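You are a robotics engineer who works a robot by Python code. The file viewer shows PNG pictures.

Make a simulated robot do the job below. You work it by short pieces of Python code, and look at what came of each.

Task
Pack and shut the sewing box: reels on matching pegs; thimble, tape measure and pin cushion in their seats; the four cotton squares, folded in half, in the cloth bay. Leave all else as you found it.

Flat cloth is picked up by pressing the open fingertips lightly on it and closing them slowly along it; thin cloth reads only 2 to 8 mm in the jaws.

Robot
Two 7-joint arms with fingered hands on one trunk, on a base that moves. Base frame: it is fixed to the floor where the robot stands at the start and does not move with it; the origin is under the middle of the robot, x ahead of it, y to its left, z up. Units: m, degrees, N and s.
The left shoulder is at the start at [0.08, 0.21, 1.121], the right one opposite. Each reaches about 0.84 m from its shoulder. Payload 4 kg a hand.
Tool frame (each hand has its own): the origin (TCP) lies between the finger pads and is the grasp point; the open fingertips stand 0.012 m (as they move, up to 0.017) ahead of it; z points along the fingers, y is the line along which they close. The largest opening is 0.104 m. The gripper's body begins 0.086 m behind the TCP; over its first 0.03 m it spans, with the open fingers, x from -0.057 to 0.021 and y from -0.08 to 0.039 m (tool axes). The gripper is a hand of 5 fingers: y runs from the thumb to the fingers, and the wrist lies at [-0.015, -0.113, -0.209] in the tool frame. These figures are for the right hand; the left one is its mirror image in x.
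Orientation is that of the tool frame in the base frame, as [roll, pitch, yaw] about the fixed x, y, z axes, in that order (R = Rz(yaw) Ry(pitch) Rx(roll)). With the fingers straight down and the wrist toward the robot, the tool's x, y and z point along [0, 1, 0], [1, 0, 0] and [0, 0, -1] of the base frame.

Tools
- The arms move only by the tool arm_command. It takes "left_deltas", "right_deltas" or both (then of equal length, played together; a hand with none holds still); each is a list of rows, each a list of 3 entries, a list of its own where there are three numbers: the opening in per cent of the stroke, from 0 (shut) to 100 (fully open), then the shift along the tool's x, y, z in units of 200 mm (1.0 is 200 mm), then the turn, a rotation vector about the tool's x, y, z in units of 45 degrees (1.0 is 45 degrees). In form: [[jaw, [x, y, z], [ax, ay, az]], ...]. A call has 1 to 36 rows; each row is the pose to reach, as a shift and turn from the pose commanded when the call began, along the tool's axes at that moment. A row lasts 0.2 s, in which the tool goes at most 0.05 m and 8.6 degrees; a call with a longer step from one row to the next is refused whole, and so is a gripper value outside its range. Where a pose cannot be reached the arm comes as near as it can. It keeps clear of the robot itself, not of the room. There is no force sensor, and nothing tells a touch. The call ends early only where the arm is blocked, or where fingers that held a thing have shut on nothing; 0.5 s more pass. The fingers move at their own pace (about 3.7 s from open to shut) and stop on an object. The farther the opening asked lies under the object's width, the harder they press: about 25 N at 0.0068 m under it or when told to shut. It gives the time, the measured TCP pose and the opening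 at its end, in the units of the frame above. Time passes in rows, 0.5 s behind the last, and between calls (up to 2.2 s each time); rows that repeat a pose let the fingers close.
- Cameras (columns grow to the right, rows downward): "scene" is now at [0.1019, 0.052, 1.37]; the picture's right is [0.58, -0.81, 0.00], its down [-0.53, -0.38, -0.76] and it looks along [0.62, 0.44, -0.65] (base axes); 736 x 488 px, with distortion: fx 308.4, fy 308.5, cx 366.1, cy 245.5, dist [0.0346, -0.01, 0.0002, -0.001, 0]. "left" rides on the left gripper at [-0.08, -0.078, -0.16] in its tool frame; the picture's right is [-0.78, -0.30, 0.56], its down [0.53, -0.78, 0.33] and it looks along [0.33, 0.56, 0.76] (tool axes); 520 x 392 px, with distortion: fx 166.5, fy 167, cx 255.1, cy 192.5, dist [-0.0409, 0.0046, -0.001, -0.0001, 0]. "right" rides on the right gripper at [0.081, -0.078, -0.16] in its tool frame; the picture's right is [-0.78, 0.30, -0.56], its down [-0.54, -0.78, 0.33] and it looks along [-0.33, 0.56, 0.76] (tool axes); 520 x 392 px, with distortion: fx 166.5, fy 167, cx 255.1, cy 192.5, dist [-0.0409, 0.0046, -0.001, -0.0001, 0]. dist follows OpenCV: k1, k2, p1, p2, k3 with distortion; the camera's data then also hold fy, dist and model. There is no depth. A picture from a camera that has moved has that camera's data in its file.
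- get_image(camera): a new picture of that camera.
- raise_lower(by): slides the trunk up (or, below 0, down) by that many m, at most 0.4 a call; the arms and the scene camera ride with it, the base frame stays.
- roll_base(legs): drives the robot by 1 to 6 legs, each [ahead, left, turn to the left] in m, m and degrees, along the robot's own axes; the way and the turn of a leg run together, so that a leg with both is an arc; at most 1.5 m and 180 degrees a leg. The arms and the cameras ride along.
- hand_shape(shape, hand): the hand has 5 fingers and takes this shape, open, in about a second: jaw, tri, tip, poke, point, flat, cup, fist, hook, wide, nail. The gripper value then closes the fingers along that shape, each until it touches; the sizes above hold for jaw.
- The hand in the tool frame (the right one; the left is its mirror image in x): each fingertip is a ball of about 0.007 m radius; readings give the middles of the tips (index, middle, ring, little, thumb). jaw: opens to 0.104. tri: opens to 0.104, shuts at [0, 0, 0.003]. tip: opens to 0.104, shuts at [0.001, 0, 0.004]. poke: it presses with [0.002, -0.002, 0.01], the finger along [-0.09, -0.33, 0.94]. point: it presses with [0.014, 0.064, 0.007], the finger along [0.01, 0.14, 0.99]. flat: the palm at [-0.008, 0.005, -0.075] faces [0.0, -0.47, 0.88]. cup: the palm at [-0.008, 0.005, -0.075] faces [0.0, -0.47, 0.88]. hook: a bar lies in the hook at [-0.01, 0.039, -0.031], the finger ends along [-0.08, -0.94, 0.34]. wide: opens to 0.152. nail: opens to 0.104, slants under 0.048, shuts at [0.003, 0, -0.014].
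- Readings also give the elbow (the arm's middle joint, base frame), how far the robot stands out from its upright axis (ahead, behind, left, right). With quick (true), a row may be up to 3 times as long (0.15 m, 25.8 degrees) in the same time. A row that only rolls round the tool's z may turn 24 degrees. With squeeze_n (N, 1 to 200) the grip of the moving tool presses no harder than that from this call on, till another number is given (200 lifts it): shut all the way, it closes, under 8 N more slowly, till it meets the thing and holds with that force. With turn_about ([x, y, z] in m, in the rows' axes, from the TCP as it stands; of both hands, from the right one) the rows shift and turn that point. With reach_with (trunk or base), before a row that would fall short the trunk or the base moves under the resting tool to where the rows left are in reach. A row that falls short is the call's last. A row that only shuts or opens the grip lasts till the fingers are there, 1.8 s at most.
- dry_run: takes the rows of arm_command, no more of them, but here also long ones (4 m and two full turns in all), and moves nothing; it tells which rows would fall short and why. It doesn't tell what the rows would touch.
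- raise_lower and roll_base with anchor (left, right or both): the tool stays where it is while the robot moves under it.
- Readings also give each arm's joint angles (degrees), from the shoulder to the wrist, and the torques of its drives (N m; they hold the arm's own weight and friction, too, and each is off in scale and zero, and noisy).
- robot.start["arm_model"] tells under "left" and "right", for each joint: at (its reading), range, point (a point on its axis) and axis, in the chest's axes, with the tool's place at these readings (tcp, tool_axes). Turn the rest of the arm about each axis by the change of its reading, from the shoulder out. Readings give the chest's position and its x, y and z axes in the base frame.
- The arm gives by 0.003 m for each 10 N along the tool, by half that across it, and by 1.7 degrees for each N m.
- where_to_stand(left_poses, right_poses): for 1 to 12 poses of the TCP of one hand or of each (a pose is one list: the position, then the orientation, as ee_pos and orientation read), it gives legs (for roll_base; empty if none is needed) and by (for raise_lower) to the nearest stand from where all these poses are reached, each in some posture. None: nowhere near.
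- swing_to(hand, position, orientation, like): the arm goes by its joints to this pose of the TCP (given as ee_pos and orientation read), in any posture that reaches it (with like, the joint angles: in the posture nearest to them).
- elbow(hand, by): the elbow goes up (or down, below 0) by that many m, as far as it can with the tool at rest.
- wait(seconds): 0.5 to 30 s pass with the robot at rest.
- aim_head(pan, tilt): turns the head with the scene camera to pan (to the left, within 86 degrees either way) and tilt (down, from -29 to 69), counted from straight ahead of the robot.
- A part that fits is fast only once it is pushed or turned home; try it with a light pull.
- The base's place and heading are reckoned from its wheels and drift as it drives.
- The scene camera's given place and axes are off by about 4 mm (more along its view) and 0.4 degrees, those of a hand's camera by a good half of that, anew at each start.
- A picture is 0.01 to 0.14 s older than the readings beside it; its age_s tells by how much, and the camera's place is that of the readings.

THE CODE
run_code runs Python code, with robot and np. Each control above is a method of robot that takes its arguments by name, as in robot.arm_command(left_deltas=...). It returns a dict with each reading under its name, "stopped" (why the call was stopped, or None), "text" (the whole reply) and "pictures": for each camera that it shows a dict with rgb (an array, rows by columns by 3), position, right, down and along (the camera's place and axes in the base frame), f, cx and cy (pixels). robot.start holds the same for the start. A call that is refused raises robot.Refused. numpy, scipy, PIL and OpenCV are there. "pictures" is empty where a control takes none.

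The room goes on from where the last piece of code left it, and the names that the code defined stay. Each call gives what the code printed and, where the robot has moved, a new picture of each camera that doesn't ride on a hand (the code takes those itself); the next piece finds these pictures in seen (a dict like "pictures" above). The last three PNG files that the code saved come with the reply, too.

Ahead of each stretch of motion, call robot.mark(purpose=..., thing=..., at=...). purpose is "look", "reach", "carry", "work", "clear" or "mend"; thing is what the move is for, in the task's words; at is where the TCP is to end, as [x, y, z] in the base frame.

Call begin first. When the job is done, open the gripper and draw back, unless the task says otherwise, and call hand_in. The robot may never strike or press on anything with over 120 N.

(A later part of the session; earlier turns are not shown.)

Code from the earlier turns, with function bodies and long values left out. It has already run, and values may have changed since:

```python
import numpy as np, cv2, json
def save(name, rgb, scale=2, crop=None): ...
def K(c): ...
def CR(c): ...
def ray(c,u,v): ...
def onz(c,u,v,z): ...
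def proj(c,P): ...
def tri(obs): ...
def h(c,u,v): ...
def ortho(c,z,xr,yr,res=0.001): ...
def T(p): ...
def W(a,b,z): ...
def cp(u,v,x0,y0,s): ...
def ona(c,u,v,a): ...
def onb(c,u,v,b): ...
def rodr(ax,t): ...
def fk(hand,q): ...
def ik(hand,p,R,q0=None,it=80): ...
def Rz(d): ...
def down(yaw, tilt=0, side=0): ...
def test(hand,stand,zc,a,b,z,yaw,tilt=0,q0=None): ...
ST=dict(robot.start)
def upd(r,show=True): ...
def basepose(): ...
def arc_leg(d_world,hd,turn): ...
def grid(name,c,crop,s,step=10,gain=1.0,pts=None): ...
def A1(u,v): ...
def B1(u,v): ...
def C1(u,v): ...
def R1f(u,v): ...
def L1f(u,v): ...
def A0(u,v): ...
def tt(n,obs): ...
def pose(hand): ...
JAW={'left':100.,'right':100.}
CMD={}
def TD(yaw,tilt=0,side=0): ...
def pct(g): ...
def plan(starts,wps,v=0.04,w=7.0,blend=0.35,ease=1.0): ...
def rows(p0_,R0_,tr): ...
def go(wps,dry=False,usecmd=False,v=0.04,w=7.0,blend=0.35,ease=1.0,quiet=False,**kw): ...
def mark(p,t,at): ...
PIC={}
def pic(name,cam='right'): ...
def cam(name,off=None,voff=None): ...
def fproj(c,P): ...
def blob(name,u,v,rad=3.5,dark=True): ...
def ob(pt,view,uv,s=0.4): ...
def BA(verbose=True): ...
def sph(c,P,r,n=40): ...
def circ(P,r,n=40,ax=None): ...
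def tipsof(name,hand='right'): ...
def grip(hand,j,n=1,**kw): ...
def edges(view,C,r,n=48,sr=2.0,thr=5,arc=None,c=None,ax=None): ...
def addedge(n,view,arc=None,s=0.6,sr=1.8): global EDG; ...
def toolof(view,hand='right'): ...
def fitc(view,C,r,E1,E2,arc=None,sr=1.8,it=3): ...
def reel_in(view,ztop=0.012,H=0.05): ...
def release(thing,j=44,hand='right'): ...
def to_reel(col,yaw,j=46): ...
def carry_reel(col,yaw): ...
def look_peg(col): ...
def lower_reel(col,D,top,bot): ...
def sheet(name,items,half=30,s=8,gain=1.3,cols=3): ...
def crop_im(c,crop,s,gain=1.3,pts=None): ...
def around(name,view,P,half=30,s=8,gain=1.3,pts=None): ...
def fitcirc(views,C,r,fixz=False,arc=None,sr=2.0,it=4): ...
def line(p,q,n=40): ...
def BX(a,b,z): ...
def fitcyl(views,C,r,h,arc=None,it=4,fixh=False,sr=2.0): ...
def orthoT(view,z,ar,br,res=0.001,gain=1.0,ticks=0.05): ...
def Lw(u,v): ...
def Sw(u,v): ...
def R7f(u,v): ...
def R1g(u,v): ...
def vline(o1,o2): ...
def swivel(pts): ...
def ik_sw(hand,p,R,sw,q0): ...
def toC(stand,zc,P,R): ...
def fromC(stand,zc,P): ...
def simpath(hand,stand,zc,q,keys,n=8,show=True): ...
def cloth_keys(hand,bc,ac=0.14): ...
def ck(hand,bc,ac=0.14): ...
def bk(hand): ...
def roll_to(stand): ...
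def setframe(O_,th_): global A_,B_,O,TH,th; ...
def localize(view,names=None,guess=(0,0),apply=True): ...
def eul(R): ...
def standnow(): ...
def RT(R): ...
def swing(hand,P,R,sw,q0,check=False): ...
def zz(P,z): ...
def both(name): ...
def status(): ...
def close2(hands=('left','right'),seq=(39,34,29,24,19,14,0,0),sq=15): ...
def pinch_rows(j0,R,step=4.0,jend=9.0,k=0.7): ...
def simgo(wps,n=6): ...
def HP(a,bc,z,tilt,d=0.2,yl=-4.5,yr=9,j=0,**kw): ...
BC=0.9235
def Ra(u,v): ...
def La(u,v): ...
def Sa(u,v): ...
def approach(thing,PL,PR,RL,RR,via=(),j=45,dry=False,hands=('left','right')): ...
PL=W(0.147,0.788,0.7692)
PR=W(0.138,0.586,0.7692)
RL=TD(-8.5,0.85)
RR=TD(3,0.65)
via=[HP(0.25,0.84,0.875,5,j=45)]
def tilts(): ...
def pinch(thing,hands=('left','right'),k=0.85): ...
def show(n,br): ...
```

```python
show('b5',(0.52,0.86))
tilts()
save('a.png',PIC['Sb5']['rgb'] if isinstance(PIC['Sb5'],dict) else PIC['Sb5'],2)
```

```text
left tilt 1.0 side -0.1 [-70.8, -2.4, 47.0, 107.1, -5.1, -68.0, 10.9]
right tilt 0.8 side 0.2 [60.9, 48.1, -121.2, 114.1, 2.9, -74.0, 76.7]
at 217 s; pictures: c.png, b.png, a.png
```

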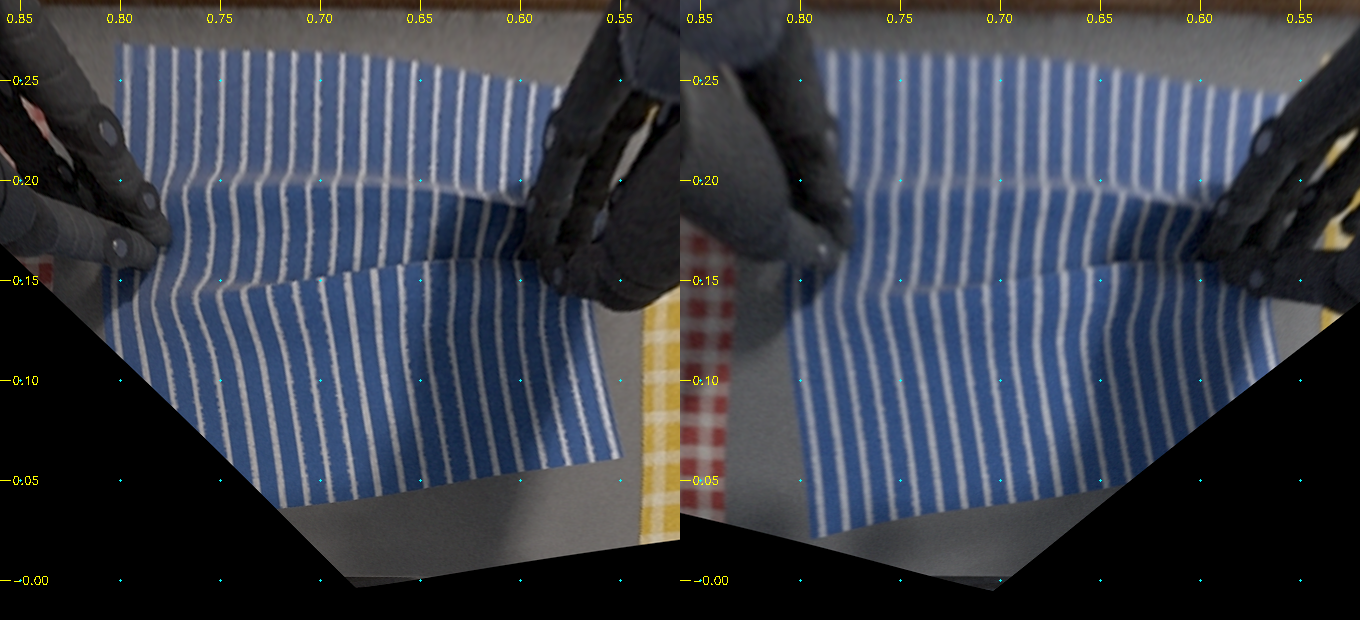

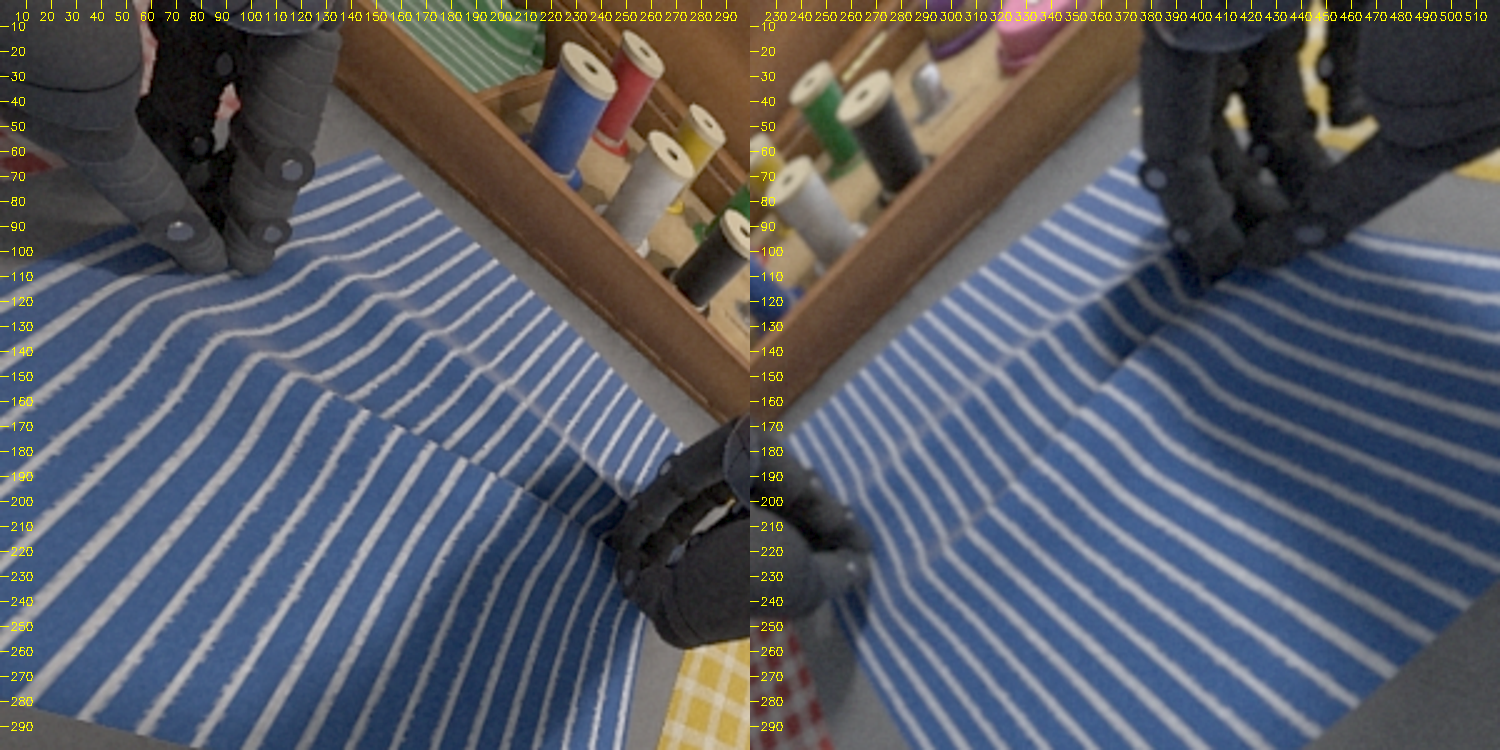

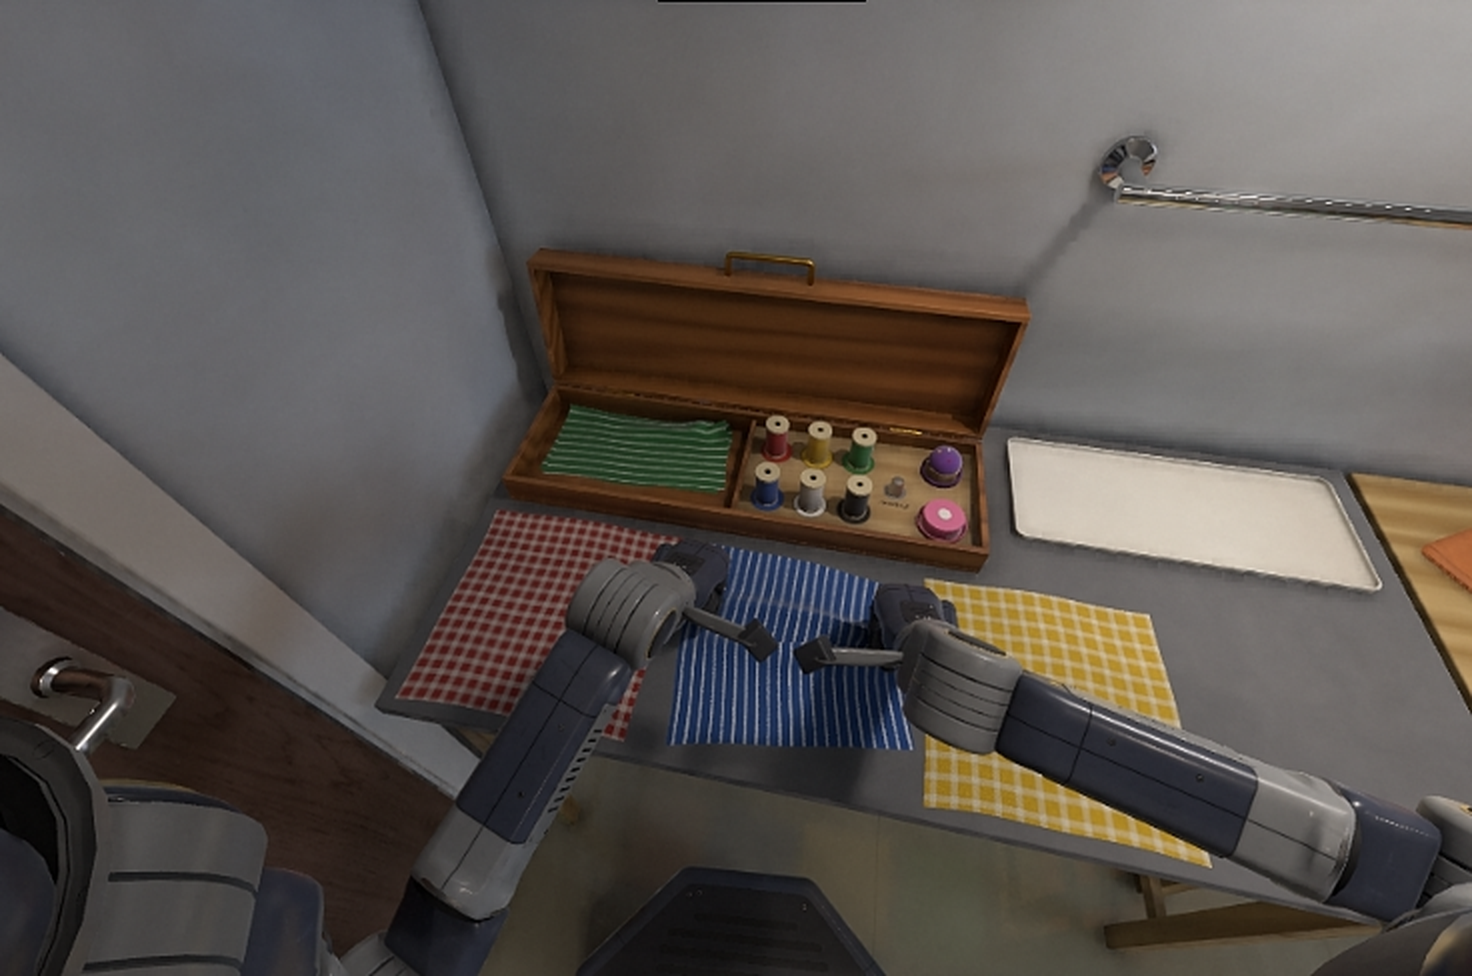

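```python
pl,_=pose('left');pr,_=pose('right')
PL=W(0.147,0.786,0.7688);RL=TD(-7,1.6)
wps=[dict(left=(zz(pl,0.782),RL,0),right=(zz(pr,0.780),RR,0),v=0.01),
     dict(left=(zz(PL,0.797),RL,45),right=(W(0.150,0.588,0.797),RR,0),v=0.01,n=8)]
simgo(wps)
mark('mend','blue cotton square',zz(PL,0.797))
go(wps,usecmd=False)
status();tilts()
show('b6',(0.52,0.86))
```

```text
l [0.166 0.785 0.782] q [-71.  -2.  47. 108.  -7. -69.  12.] e 0.0001 elb [-0.22  0.91  0.88] wr [0.05 0.81 0.99] sw 2 minz 9 maxb 0.91
   l [0.147 0.786 0.797] q [-72.  -5.  45. 114.  -6. -73.  16.] e 0.0002 elb [-0.22  0.92  0.88] wr [0.03 0.82 1.  ] sw 5 minz 9 maxb 0.92
   r [0.155 0.588 0.78 ] q [  60.   48. -119.  115.    4.  -76.   76.] e 0.0002 elb [-0.03  0.28  0.99] wr [0.04 0.57 0.99] sw -61 minz 0.99 maxb 0.28
   r [0.15  0.588 0.797] q [  60.   49. -118.  118.    6.  -79.   75.] e 0.0001 elb [-0.03  0.27  0.99] wr [0.04 0.57 1.  ] sw -60 minz 0.99 maxb 0.28
left 10 rows; at [0.146  0.7874 0.7933] err mm [-1.   1.4 -3.7] deg [0.4 0.1 0.3] gap 0.0461 elbow [-0.22  0.93  0.88] chest z 1.1796
right 10 rows; at [0.151  0.5875 0.7951] err mm [ 1.  -0.5 -1.9] deg [-0.2  0.2  0.1] gap 0.0043 elbow [-0.04  0.27  0.99] chest z 1.1796
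left tcp [0.146  0.7874 0.7933] cmd z 0.797 gap 0.0461 tips(tool) [[-0.006, 0.0314, 0.0033], [0.0112, 0.0312, 0.0036], [0.0007, -0.0322, 0.0031]] tip z [0.7906 0.7904 0.7895] tau [0.37, 2.53, 0.76, 5.65, -0.1, 0.85, 0.01]
right tcp [0.151  0.5875 0.7951] cmd z 0.797 gap 0.0043 tips(tool) [[0.0046, 0.0099, 0.0038], [-0.0106, 0.0086, 0.003], [-0.0002, -0.0016, 0.0001]] tip z [0.7915 0.7922 0.795 ] tau [-0.07, 4.85, 2.82, 5.42, -0.93, 0.29, 0.0]
left tilt 1.2 side 0.1 [-71.6, -6.1, 44.2, 113.7, -6.2, -72.4, 16.3]
right tilt 0.8 side 0.2 [60.6, 48.9, -118.6, 118.4, 5.1, -78.2, 75.2]
at 220 s; pictures: scene, c.png, b.png
```

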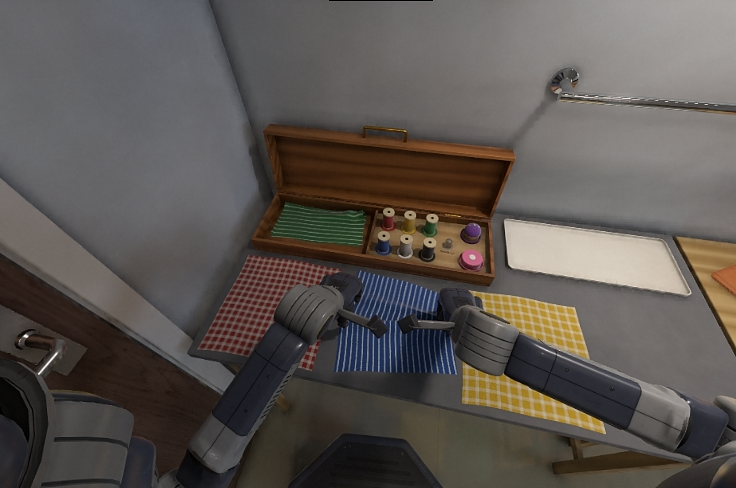

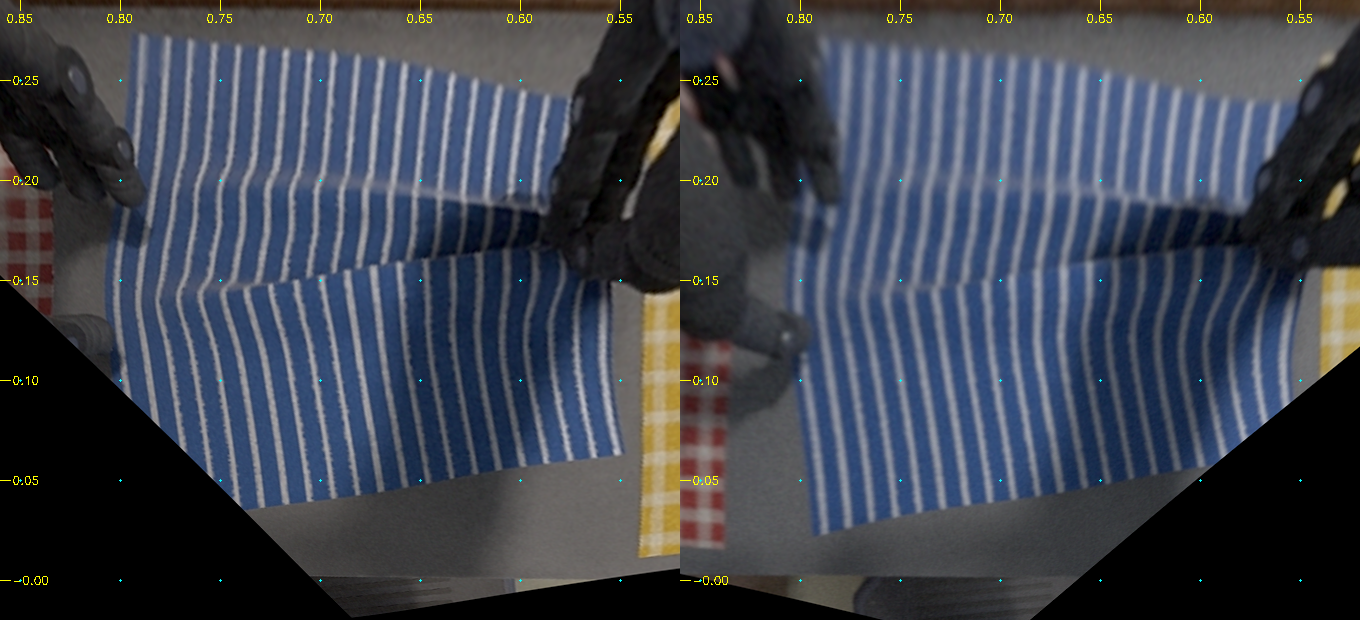

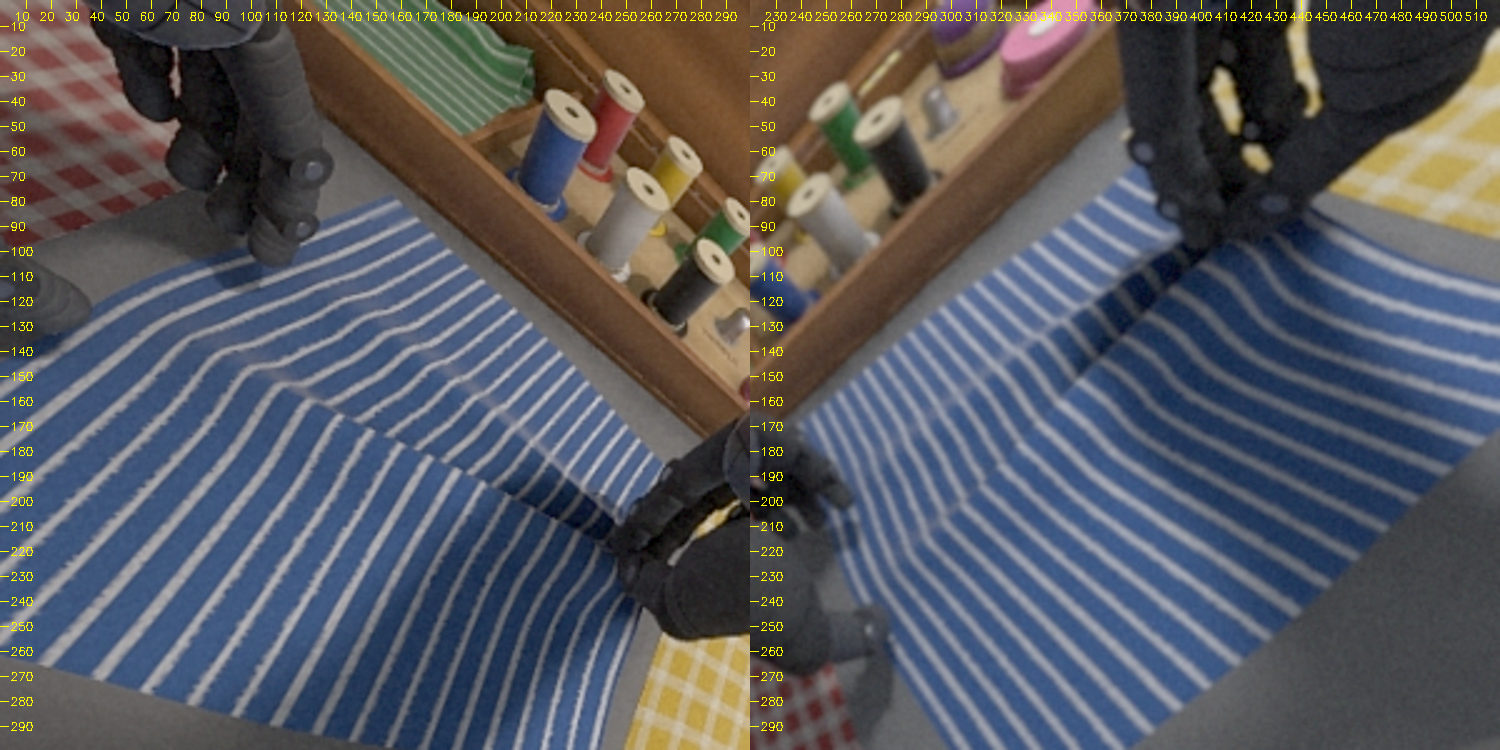

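```python
PL=W(0.147,0.783,0.7690);RL=TD(-6,1.5)
mark('mend','blue cotton square',PL)
go([dict(left=(zz(PL,0.780),RL,45),v=0.010),dict(left=(PL,RL,45),v=0.005)],ease=0.6)
status();tilts()
```

```text
left 5 rows; at [0.1469 0.7823 0.7722] err mm [-0.1 -0.7  3.2] deg [ 0.1 -0.3 -0.1] gap 0.0464 elbow [-0.23  0.94  0.88] chest z 1.1798
left tcp [0.1469 0.7823 0.7722] cmd z 0.769 gap 0.0464 tips(tool) [[-0.006, 0.0314, 0.0033], [0.0112, 0.0312, 0.0036], [0.0013, -0.0324, 0.0028]] tip z [0.7697 0.7693 0.7686] tau [0.13, 0.43, 0.45, 3.17, 0.07, 0.14, 0.0]
right tcp [0.1505 0.587  0.7948] cmd z 0.797 gap 0.0043 tips(tool) [[0.0046, 0.0099, 0.0038], [-0.0106, 0.0086, 0.003], [-0.0002, -0.0016, 0.0001]] tip z [0.7912 0.7919 0.7947] tau [0.22, 5.27, 2.7, 5.77, -1.02, 0.43, 0.04]
left tilt 1.4 side -0.3 [-71.8, -7.7, 42.0, 110.3, -7.8, -68.2, 21.2]
right tilt 0.8 side 0.2 [60.7, 48.9, -118.8, 118.3, 5.0, -78.1, 75.3]
at 221 s; pictures: scene
```

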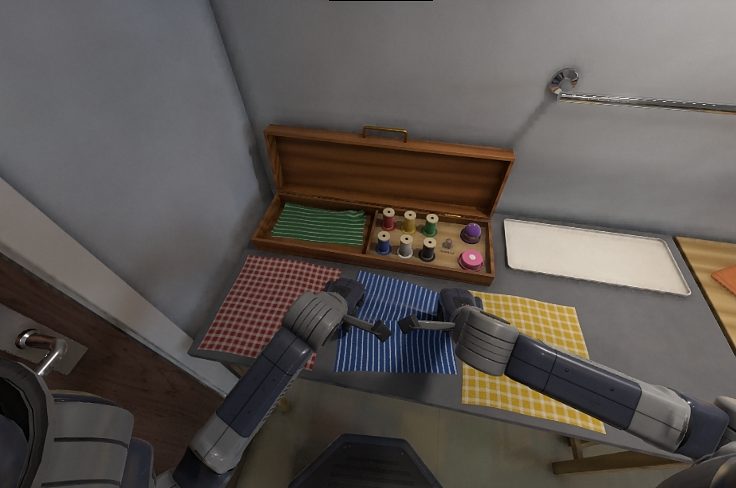

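```python
def pinch2(thing,hands=('left','right'),k=0.85,purpose='work'):
    mark(purpose,thing,pose(hands[-1])[0]);d={}
    for h_ in hands:
        rw=pinch_rows(JAW[h_],CMD[h_][1],k=k);d[h_+'_deltas']=rw+[rw[-1]]
        p_,R_=CMD[h_];CMD[h_]=(p_+R_@(np.array(rw[-1][1])*0.2),R_);JAW[h_]=0.
    r=upd(robot.arm_command(**d,squeeze_n=15));status()
pinch2('blue cotton square',('left',),k=0.6,purpose='mend')
show('b7',(0.52,0.86))
```

```text
left tcp [0.1599 0.7811 0.7709] cmd z 0.769 gap 0.0094 tips(tool) [[-0.0058, 0.0103, 0.0029], [0.011, 0.0112, 0.0029], [-0.0013, -0.0038, 0.0]] tip z [0.7683 0.7683 0.7708] tau [0.06, 1.4, 0.7, 4.1, -0.29, 0.45, 0.02]
right tcp [0.1505 0.5868 0.7948] cmd z 0.797 gap 0.0043 tips(tool) [[0.0046, 0.0099, 0.0038], [-0.0106, 0.0086, 0.003], [-0.0002, -0.0016, 0.0001]] tip z [0.7912 0.7919 0.7947] tau [-0.15, 5.04, 2.86, 5.51, -0.94, 0.27, 0.01]
at 224 s; pictures: scene, c.png, b.png
```

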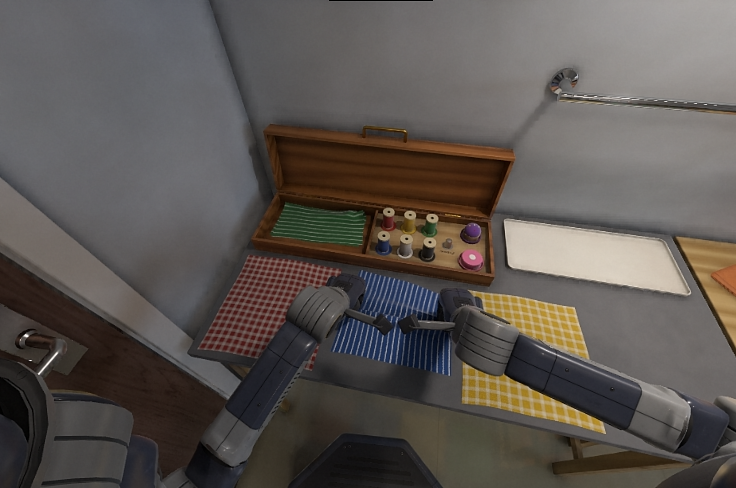

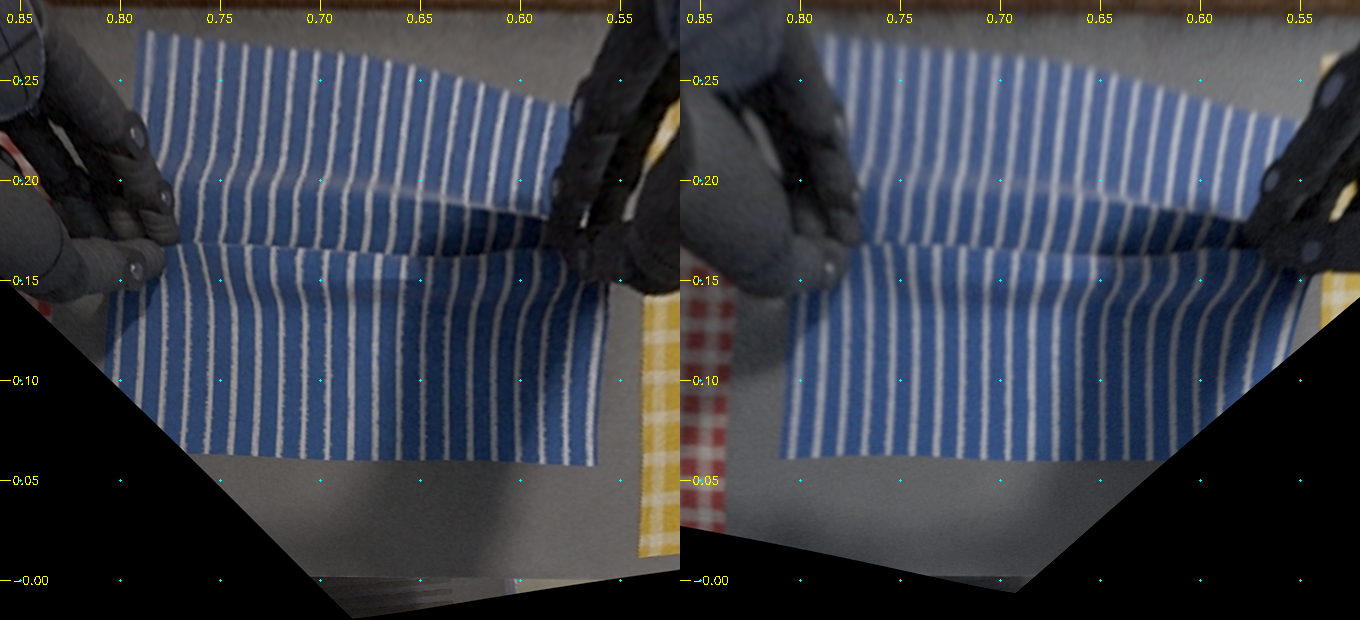

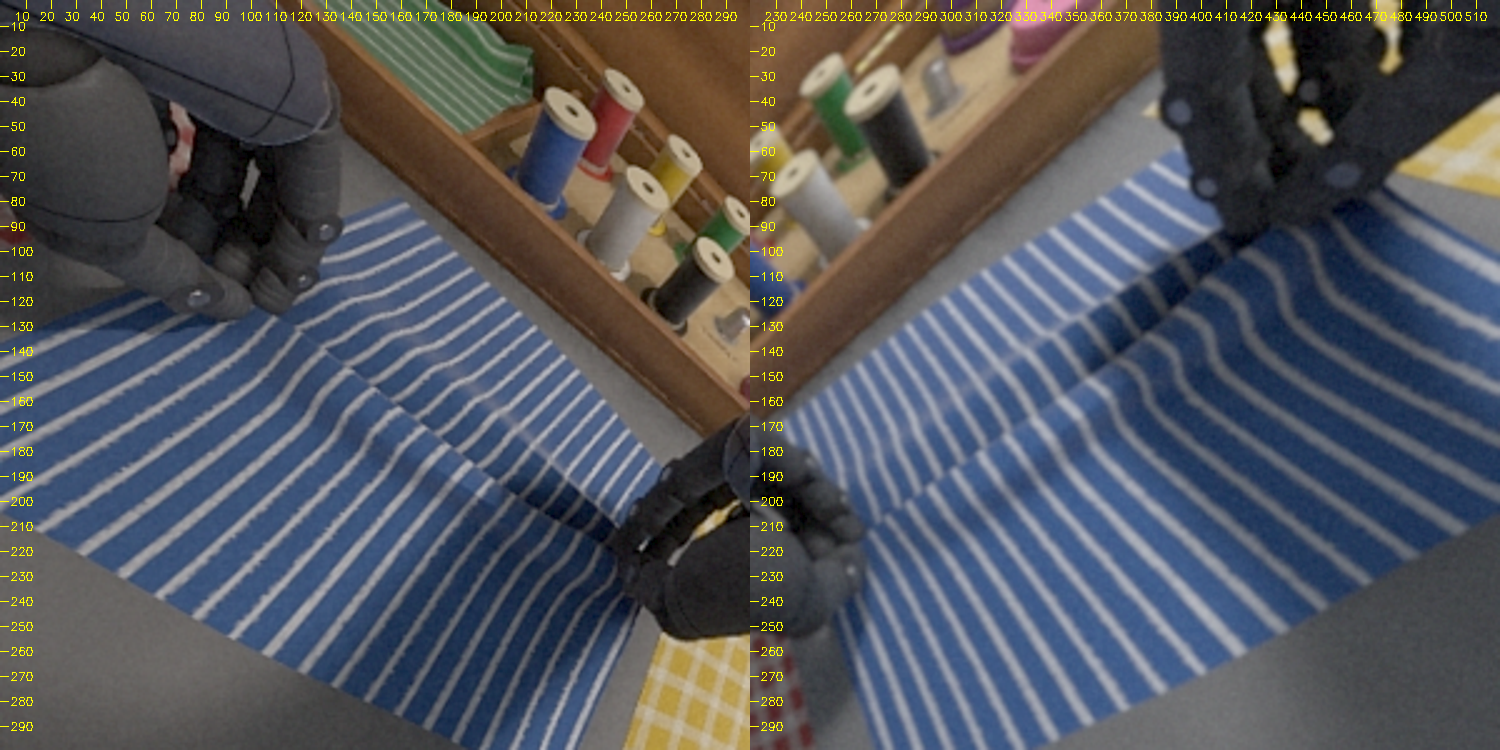

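```python
pl,_=pose('left');pr,_=pose('right')
d=np.linalg.norm((pl-pr)[:2]);print(d)
wps=[dict(left=(W(0.160,0.782,0.80),TD(-6,2),0),right=(W(0.152,0.586,0.805),TD(4,1.5),0),v=0.012),
     HP(0.165,0.69,0.87,6,d=0.197,yl=-5,yr=7,v=0.022),
     HP(0.185,0.76,0.91,9,d=0.197,v=0.03),
     HP(0.21,0.88,0.91,10,d=0.197),HP(0.245,BC,0.905,10,d=0.197)]
simgo(wps+[HP(0.313,BC,0.897,10,d=0.197),HP(0.415,BC,0.806,11,d=0.197)])
go(wps,dry=True)
```

```text
0.1945425660363305
   l [0.16  0.782 0.8  ] q [-70.  -2.  45. 112.  -8. -73.  14.] e 0.0002 elb [-0.21  0.91  0.88] wr [0.04 0.81 1.01] sw 2 minz 9 maxb 0.92
   l [0.166 0.788 0.87 ] q [-68.   6.  46. 120. -11. -82.   7.] e 0.0001 elb [-0.2   0.87  0.88] wr [0.03 0.82 1.07] sw -5 minz 9 maxb 0.9
   l [0.186 0.858 0.91 ] q [-55.  14.  53. 123.  -3. -87. -13.] e 0.0002 elb [-0.16  0.83  0.89] wr [0.04 0.88 1.1 ] sw -12 minz 9 maxb 0.86
   l [0.211 0.978 0.91 ] q [-29.  27.  58. 114.   8. -92. -40.] e 0.0002 elb [-0.08  0.83  0.91] wr [0.06 1.   1.1 ] sw -23 minz 9 maxb 0.83
   l [0.246 1.022 0.905] q [-19.  35.  55. 103.   6. -91. -48.] e 0.0 elb [-0.04  0.84  0.93] wr [0.1  1.05 1.09] sw -29 minz 0.91 maxb 0.84
   l [0.314 1.022 0.897] q [-16.  42.  52.  88.   1. -82. -47.] e 0.0 elb [-0.    0.84  0.95] wr [0.17 1.05 1.08] sw -33 minz 0.93 maxb 0.84
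   l [0.416 1.022 0.806] q [ -8.  50.  50.  52.  -0. -55. -51.] e 0.0002 elb [0.03 0.87 0.98] wr [0.27 1.05 0.99] sw -39 minz 0.95 maxb 0.87
   r [0.152 0.586 0.805] q [  60.   50. -118.  120.    6.  -79.   74.] e 0.0001 elb [-0.03  0.27  0.99] wr [0.03 0.56 1.01] sw -61 minz 0.99 maxb 0.27
   r [0.164 0.591 0.87 ] q [  57.   54. -108.  127.   11.  -84.   70.] e 0.0001 elb [-0.01  0.27  1.01] wr [0.03 0.56 1.07] sw -61 minz 1.0 maxb 0.27
   r [0.184 0.662 0.91 ] q [ 34.  54. -92. 121.  13. -94.  71.] e 0.0001 elb [0.05 0.34 1.  ] wr [0.04 0.62 1.1 ] sw -59 minz 1.0 maxb 0.34
   r [0.209 0.782 0.91 ] q [  5.  58. -81.  99.  13. -95.  77.] e 0.0001 elb [0.1  0.46 1.02] wr [0.06 0.74 1.1 ] sw -60 minz 1.01 maxb 0.46
   r [0.244 0.825 0.905] q [ -3.  62. -77.  86.  14. -89.  76.] e 0.0 elb [0.11 0.49 1.03] wr [0.1  0.79 1.09] sw -61 minz 1.02 maxb 0.49
   r [0.312 0.825 0.897] q [ -3.  64. -75.  73.  17. -78.  70.] e 0.0 elb [0.11 0.49 1.04] wr [0.17 0.79 1.08] sw -63 minz 1.03 maxb 0.49
   r [0.414 0.825 0.806] q [-13.  64. -74.  36.  18. -49.  66.] e 0.0002 elb [0.11 0.54 1.04] wr [0.27 0.79 0.99] sw -67 minz 1.04 maxb 0.54
14 rows; every row is in reach
left fingertips at the last pose, as now bent (base frame): [[0.322, 1.153, 0.903], [0.319, 1.17, 0.903], [0.311, 1.185, 0.905], [0.308, 1.2, 0.918], [0.307, 1.155, 0.903]]
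right fingertips at the last pose, as now bent (base frame): [[0.375, 0.977, 0.901], [0.381, 0.962, 0.902], [0.384, 0.945, 0.904], [0.391, 0.932, 0.917], [0.367, 0.968, 0.903]]
at 224 s; pictures: scene
```

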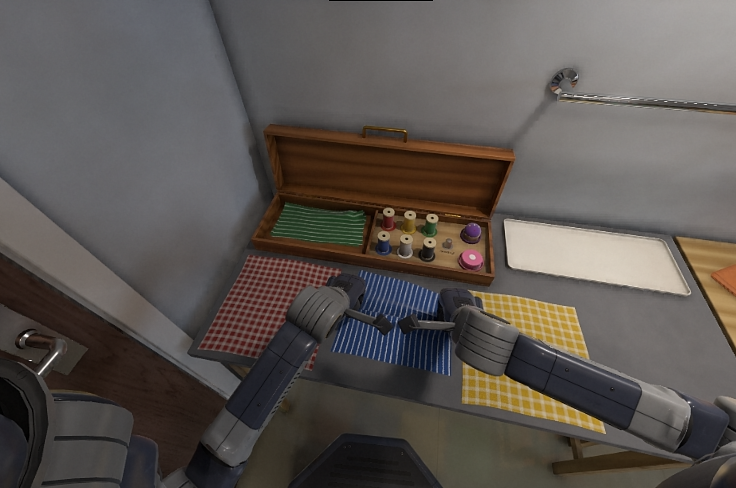

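```python
mark('carry','blue cotton square',W(0.415,BC,0.806))
go(wps[:3])
status();tilts()
both('b8')
save('b.png',np.hstack([crop_im(PIC['Rb8'],(0,0,360,392),2,1.5),crop_im(PIC['Lb8'],(160,0,520,392),2,1.5)]),1)
save('a.png',crop_im(PIC['Sb8'],(180,120,560,420),3,1.2),1)
```

```text
left 10 rows; at [0.1857 0.8587 0.9083] err mm [-0.6  0.2 -1.7] deg [ 0.   0.5 -0.1] gap 0.009 elbow [-0.17  0.84  0.89] chest z 1.1794
right 10 rows; at [0.1846 0.6621 0.9103] err mm [0.9 0.6 0.3] deg [ 0.1 -0.2 -0.1] gap 0.0036 elbow [0.05 0.34 1.  ] chest z 1.1794
left tcp [0.1857 0.8587 0.9083] cmd z 0.91 gap 0.009 tips(tool) [[-0.0069, 0.0104, 0.0029], [0.0113, 0.0103, 0.0032], [-0.002, -0.0031, 0.0002]] tip z [0.907  0.9068 0.9076] tau [-0.34, 3.81, -0.8, 4.46, 0.14, 1.16, 0.12]
right tcp [0.1846 0.6621 0.9103] cmd z 0.91 gap 0.0036 tips(tool) [[0.0067, 0.0073, 0.0033], [-0.0106, 0.0086, 0.003], [0.0003, 0.0006, -0.0007]] tip z [0.9081 0.9087 0.9111] tau [0.27, 6.04, 2.97, 4.16, -1.16, 0.58, 0.02]
left tilt 9.0 side 0.5 [-57.6, 14.0, 54.7, 124.0, -3.9, -86.2, -12.4]
right tilt 8.9 side -0.2 [34.0, 54.4, -91.7, 121.3, 12.7, -94.1, 70.7]
at 228 s; pictures: scene, b.png, a.png
```

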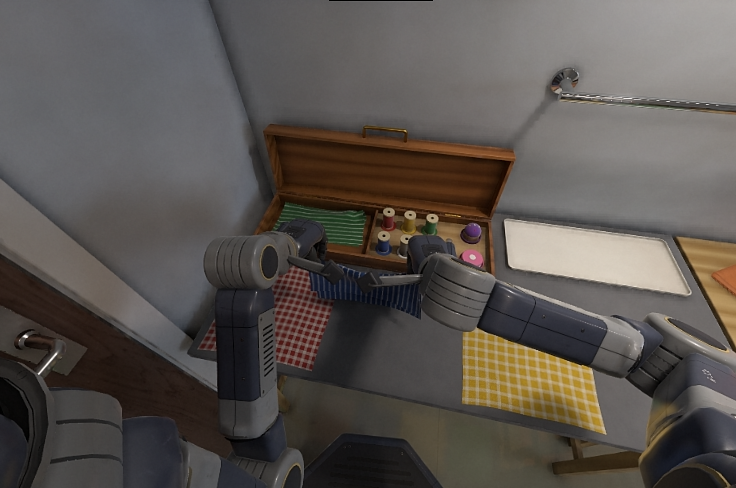

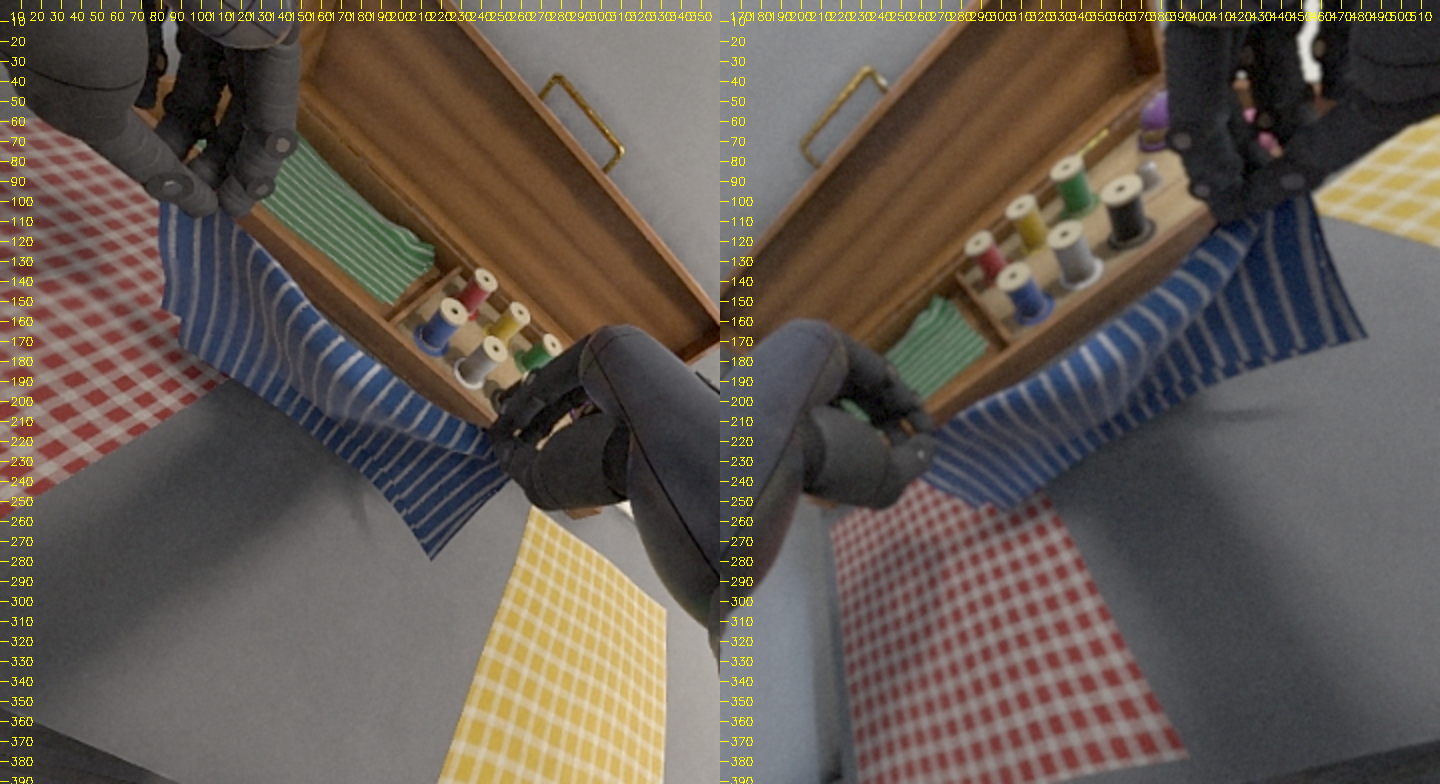

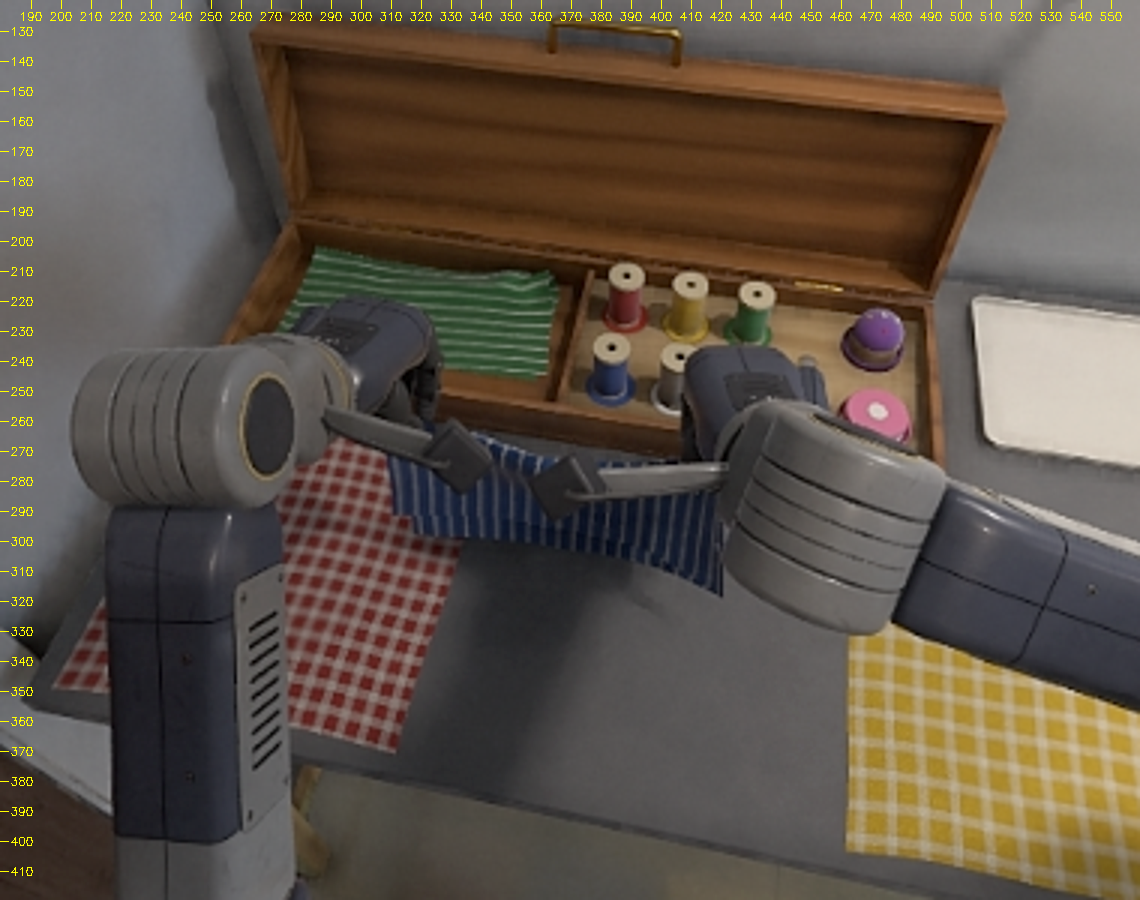

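```python
save('b.png',np.hstack([crop_im(PIC['Rb8'],(60,90,160,200),7,1.6),crop_im(PIC['Sb8'],(295,250,395,360),7,1.6)]),1)
```

```text
at 228 s; pictures: b.png
```

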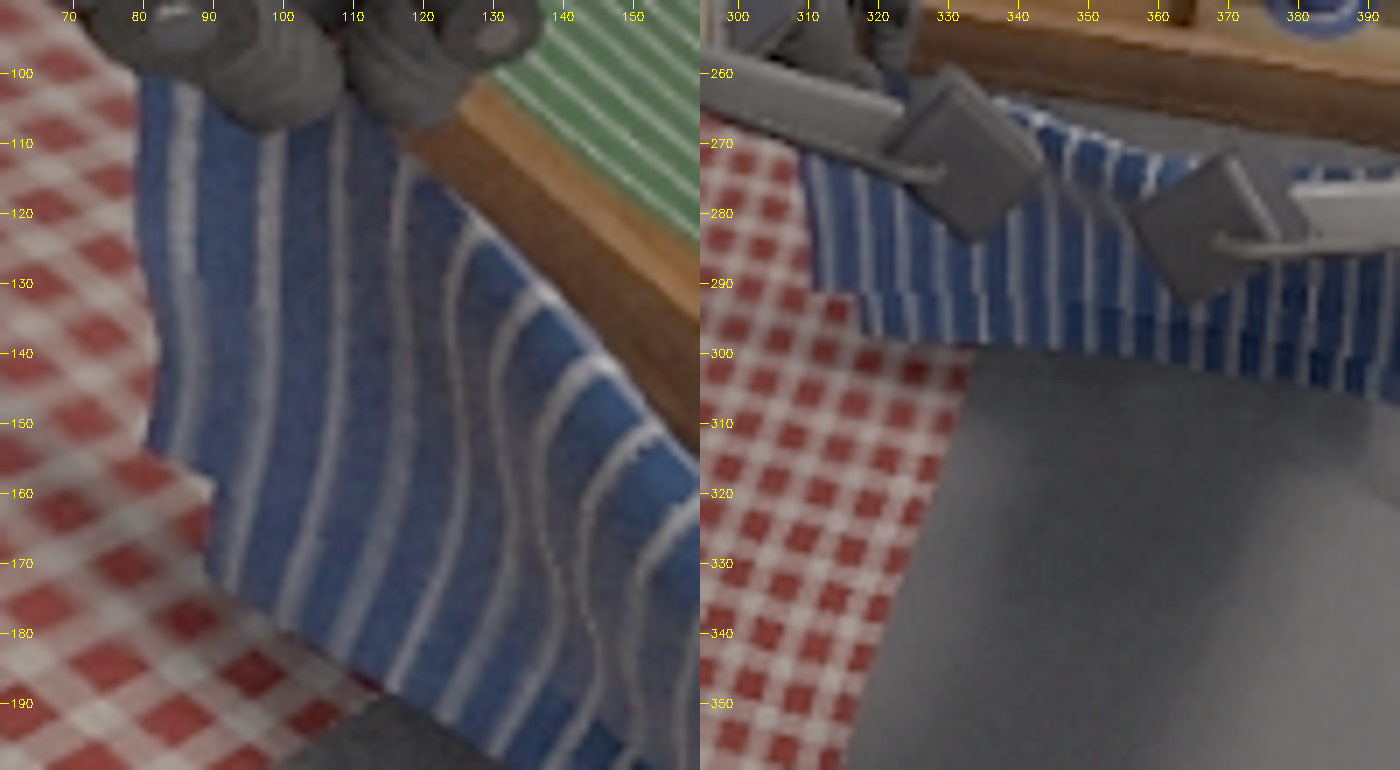

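```python
tt('near left',[('Rb8',80.3,153.5),('Sb8',310.5,291)])
tt('far left',[('Rb8',88.7,172),('Sb8',317.7,297.8)])
tt('right',[('Rb8',215,279),('Sb8',420,318),('Lb8',483,168)])
```

```text
Traceback (most recent call last):
  File "code8", line 8, in tt
    p,e=tri(obs); print(n,T(p),e); return p
        ~~~^^^^^
  File "code2", line 17, in tri
    o,d=ray(c,u,v);M=np.eye(3)-np.outer(d,d);A+=M;b+=M@o;rs.append((o,M))
        ~~~^^^^^^^
  File "code2", line 7, in ray
    p=cv2.undistortPointsIter(np.array([[[u,v]]],float),K(c),np.array(c['dist']),None,None,(3,50,1e-9))[0,0]
                                                        ~^^^
  File "code2", line 2, in K
    def K(c): return np.array([[c['f'],0,c['cx']],[0,c.get('fy',c['f']),c['cy']],[0,0,1.]])
                                ~^^^^^
TypeError: string indices must be integers, not 'str'
at 228 s; pictures: none, as the robot has not moved
```

```python
def t3(n,obs): return tt(n,[(cam(c),u,v) for c,u,v in obs])
t3('near left',[('Rb8',80.3,153.5),('Sb8',310.5,291)])
t3('far left',[('Rb8',88.7,172),('Sb8',317.7,297.8)])
t3('right',[('Rb8',215,279),('Sb8',420,318),('Lb8',483,168)])
```

```text
near left [0.1795 0.8866 0.7907] [0.0017, 0.0017]
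far left [0.1767 0.872  0.766 ] [0.0006, 0.0006]
right [0.1419 0.6377 0.8159] [0.0005, 0.0019, 0.0014]
at 228 s; pictures: none, as the robot has not moved
```

```python
D=0.197
wps=[HP(0.21,0.87,0.94,12,d=D),HP(0.255,BC,0.955,13,d=D),HP(0.322,BC,0.955,12,d=D,v=0.025),HP(0.322,BC,0.905,10,d=D,v=0.015)]
simgo(wps)
go(wps,dry=True)
print([ (j['at'],j['range']) for j in robot.start['arm_model']['left']['joints']] if 'joints' in robot.start['arm_model']['left'] else robot.start['arm_model']['left'].keys())
```

```text
l [0.211 0.968 0.94 ] q [-30.  30.  58. 117.   5. -96. -40.] e 0.0002 elb [-0.07  0.82  0.92] wr [0.06 1.   1.12] sw -26 minz 0.92 maxb 0.83
   l [0.256 1.022 0.955] q [-17.  42.  53. 105.   3. -96. -48.] e 0.0001 elb [-0.01  0.84  0.95] wr [0.1  1.05 1.13] sw -33 minz 0.92 maxb 0.84
   l [0.323 1.022 0.955] q [-14.  49.  49.  90.  -2. -88. -46.] e 0.0 elb [0.02 0.84 0.97] wr [0.17 1.05 1.14] sw -35 minz 0.95 maxb 0.84
   l [0.323 1.022 0.905] q [-15.  45.  51.  86.  -1. -82. -47.] e 0.0002 elb [0.   0.84 0.96] wr [0.18 1.05 1.09] sw -34 minz 0.96 maxb 0.84
   r [0.209 0.771 0.94 ] q [  6.  61. -79. 104.  13. -99.  76.] e 0.0001 elb [0.11 0.45 1.03] wr [0.06 0.73 1.12] sw -60 minz 1.01 maxb 0.45
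   r [0.254 0.825 0.955] q [ -4.  66. -74.  88.  16. -92.  74.] e 0.0 elb [0.12 0.5  1.05] wr [0.1  0.79 1.13] sw -62 minz 1.03 maxb 0.5
   r [0.321 0.825 0.955] q [ -3.  69. -71.  75.  19. -82.  67.] e 0.0 elb [0.13 0.5  1.07] wr [0.17 0.79 1.14] sw -63 minz 1.06 maxb 0.5
   r [0.321 0.825 0.905] q [ -3.  65. -73.  72.  18. -78.  68.] e 0.0002 elb [0.12 0.5  1.05] wr [0.18 0.79 1.09] sw -62 minz 1.05 maxb 0.5
12 rows; every row is in reach
left fingertips at the last pose, as now bent (base frame): [[0.397, 1.175, 0.903], [0.393, 1.192, 0.903], [0.386, 1.207, 0.906], [0.382, 1.223, 0.917], [0.383, 1.177, 0.904]]
right fingertips at the last pose, as now bent (base frame): [[0.445, 1.0, 0.902], [0.454, 0.984, 0.902], [0.457, 0.967, 0.904], [0.464, 0.953, 0.917], [0.442, 0.991, 0.905]]
dict_keys(['at', 'range', 'point', 'axis', 'slides', 'tcp', 'tool_axes'])
at 228 s; pictures: scene
```

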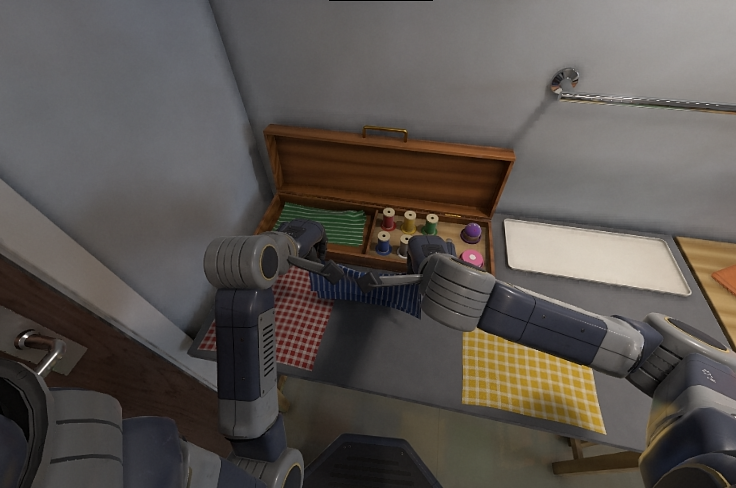

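```python
print(robot.start['arm_model']['left']['range'])
go(wps,v=0.03)
status()
def look(n):
    both(n)
    save('b.png',np.hstack([crop_im(PIC['R'+n],(0,40,300,340),2.5,1.6),crop_im(PIC['L'+n],(220,40,520,340),2.5,1.6)]),1)
    save('a.png',crop_im(PIC['S'+n],(220,150,420,300),6,1.3),1)
look('b9')
```

```text
[[-107.0, 107.0], [-66.0, 124.0], [-147.0, 147.0], [2.0, 147.0], [-164.0, 164.0], [-115.0, 115.0], [-172.0, 172.0]]
left 14 rows; at [0.3226 1.0223 0.9045] err mm [-0.6  0.3 -0.5] deg [-0.1 -0.5 -0.3] gap 0.0086 elbow [0.   0.84 0.96] chest z 1.1795
right 14 rows; at [0.3201 0.8251 0.904 ] err mm [-0.7  0.1 -1. ] deg [ 0.1 -0.   0.1] gap 0.0036 elbow [0.12 0.49 1.05] chest z 1.1795
left tcp [0.3226 1.0223 0.9045] cmd z 0.905 gap 0.0086 tips(tool) [[-0.0069, 0.0104, 0.0029], [0.0113, 0.0103, 0.0032], [-0.002, -0.0031, 0.0002]] tip z [0.9035 0.9031 0.9038] tau [0.38, 11.58, -2.86, 4.36, 0.69, 0.83, 0.07]
right tcp [0.3201 0.8251 0.904 ] cmd z 0.905 gap 0.0036 tips(tool) [[0.007, 0.0072, 0.0039], [-0.0106, 0.0086, 0.003], [0.0003, 0.0006, -0.0007]] tip z [0.9014 0.9025 0.9048] tau [-0.12, 10.72, 3.77, 3.47, -1.06, 0.49, 0.0]
at 232 s; pictures: scene, b.png, a.png
```

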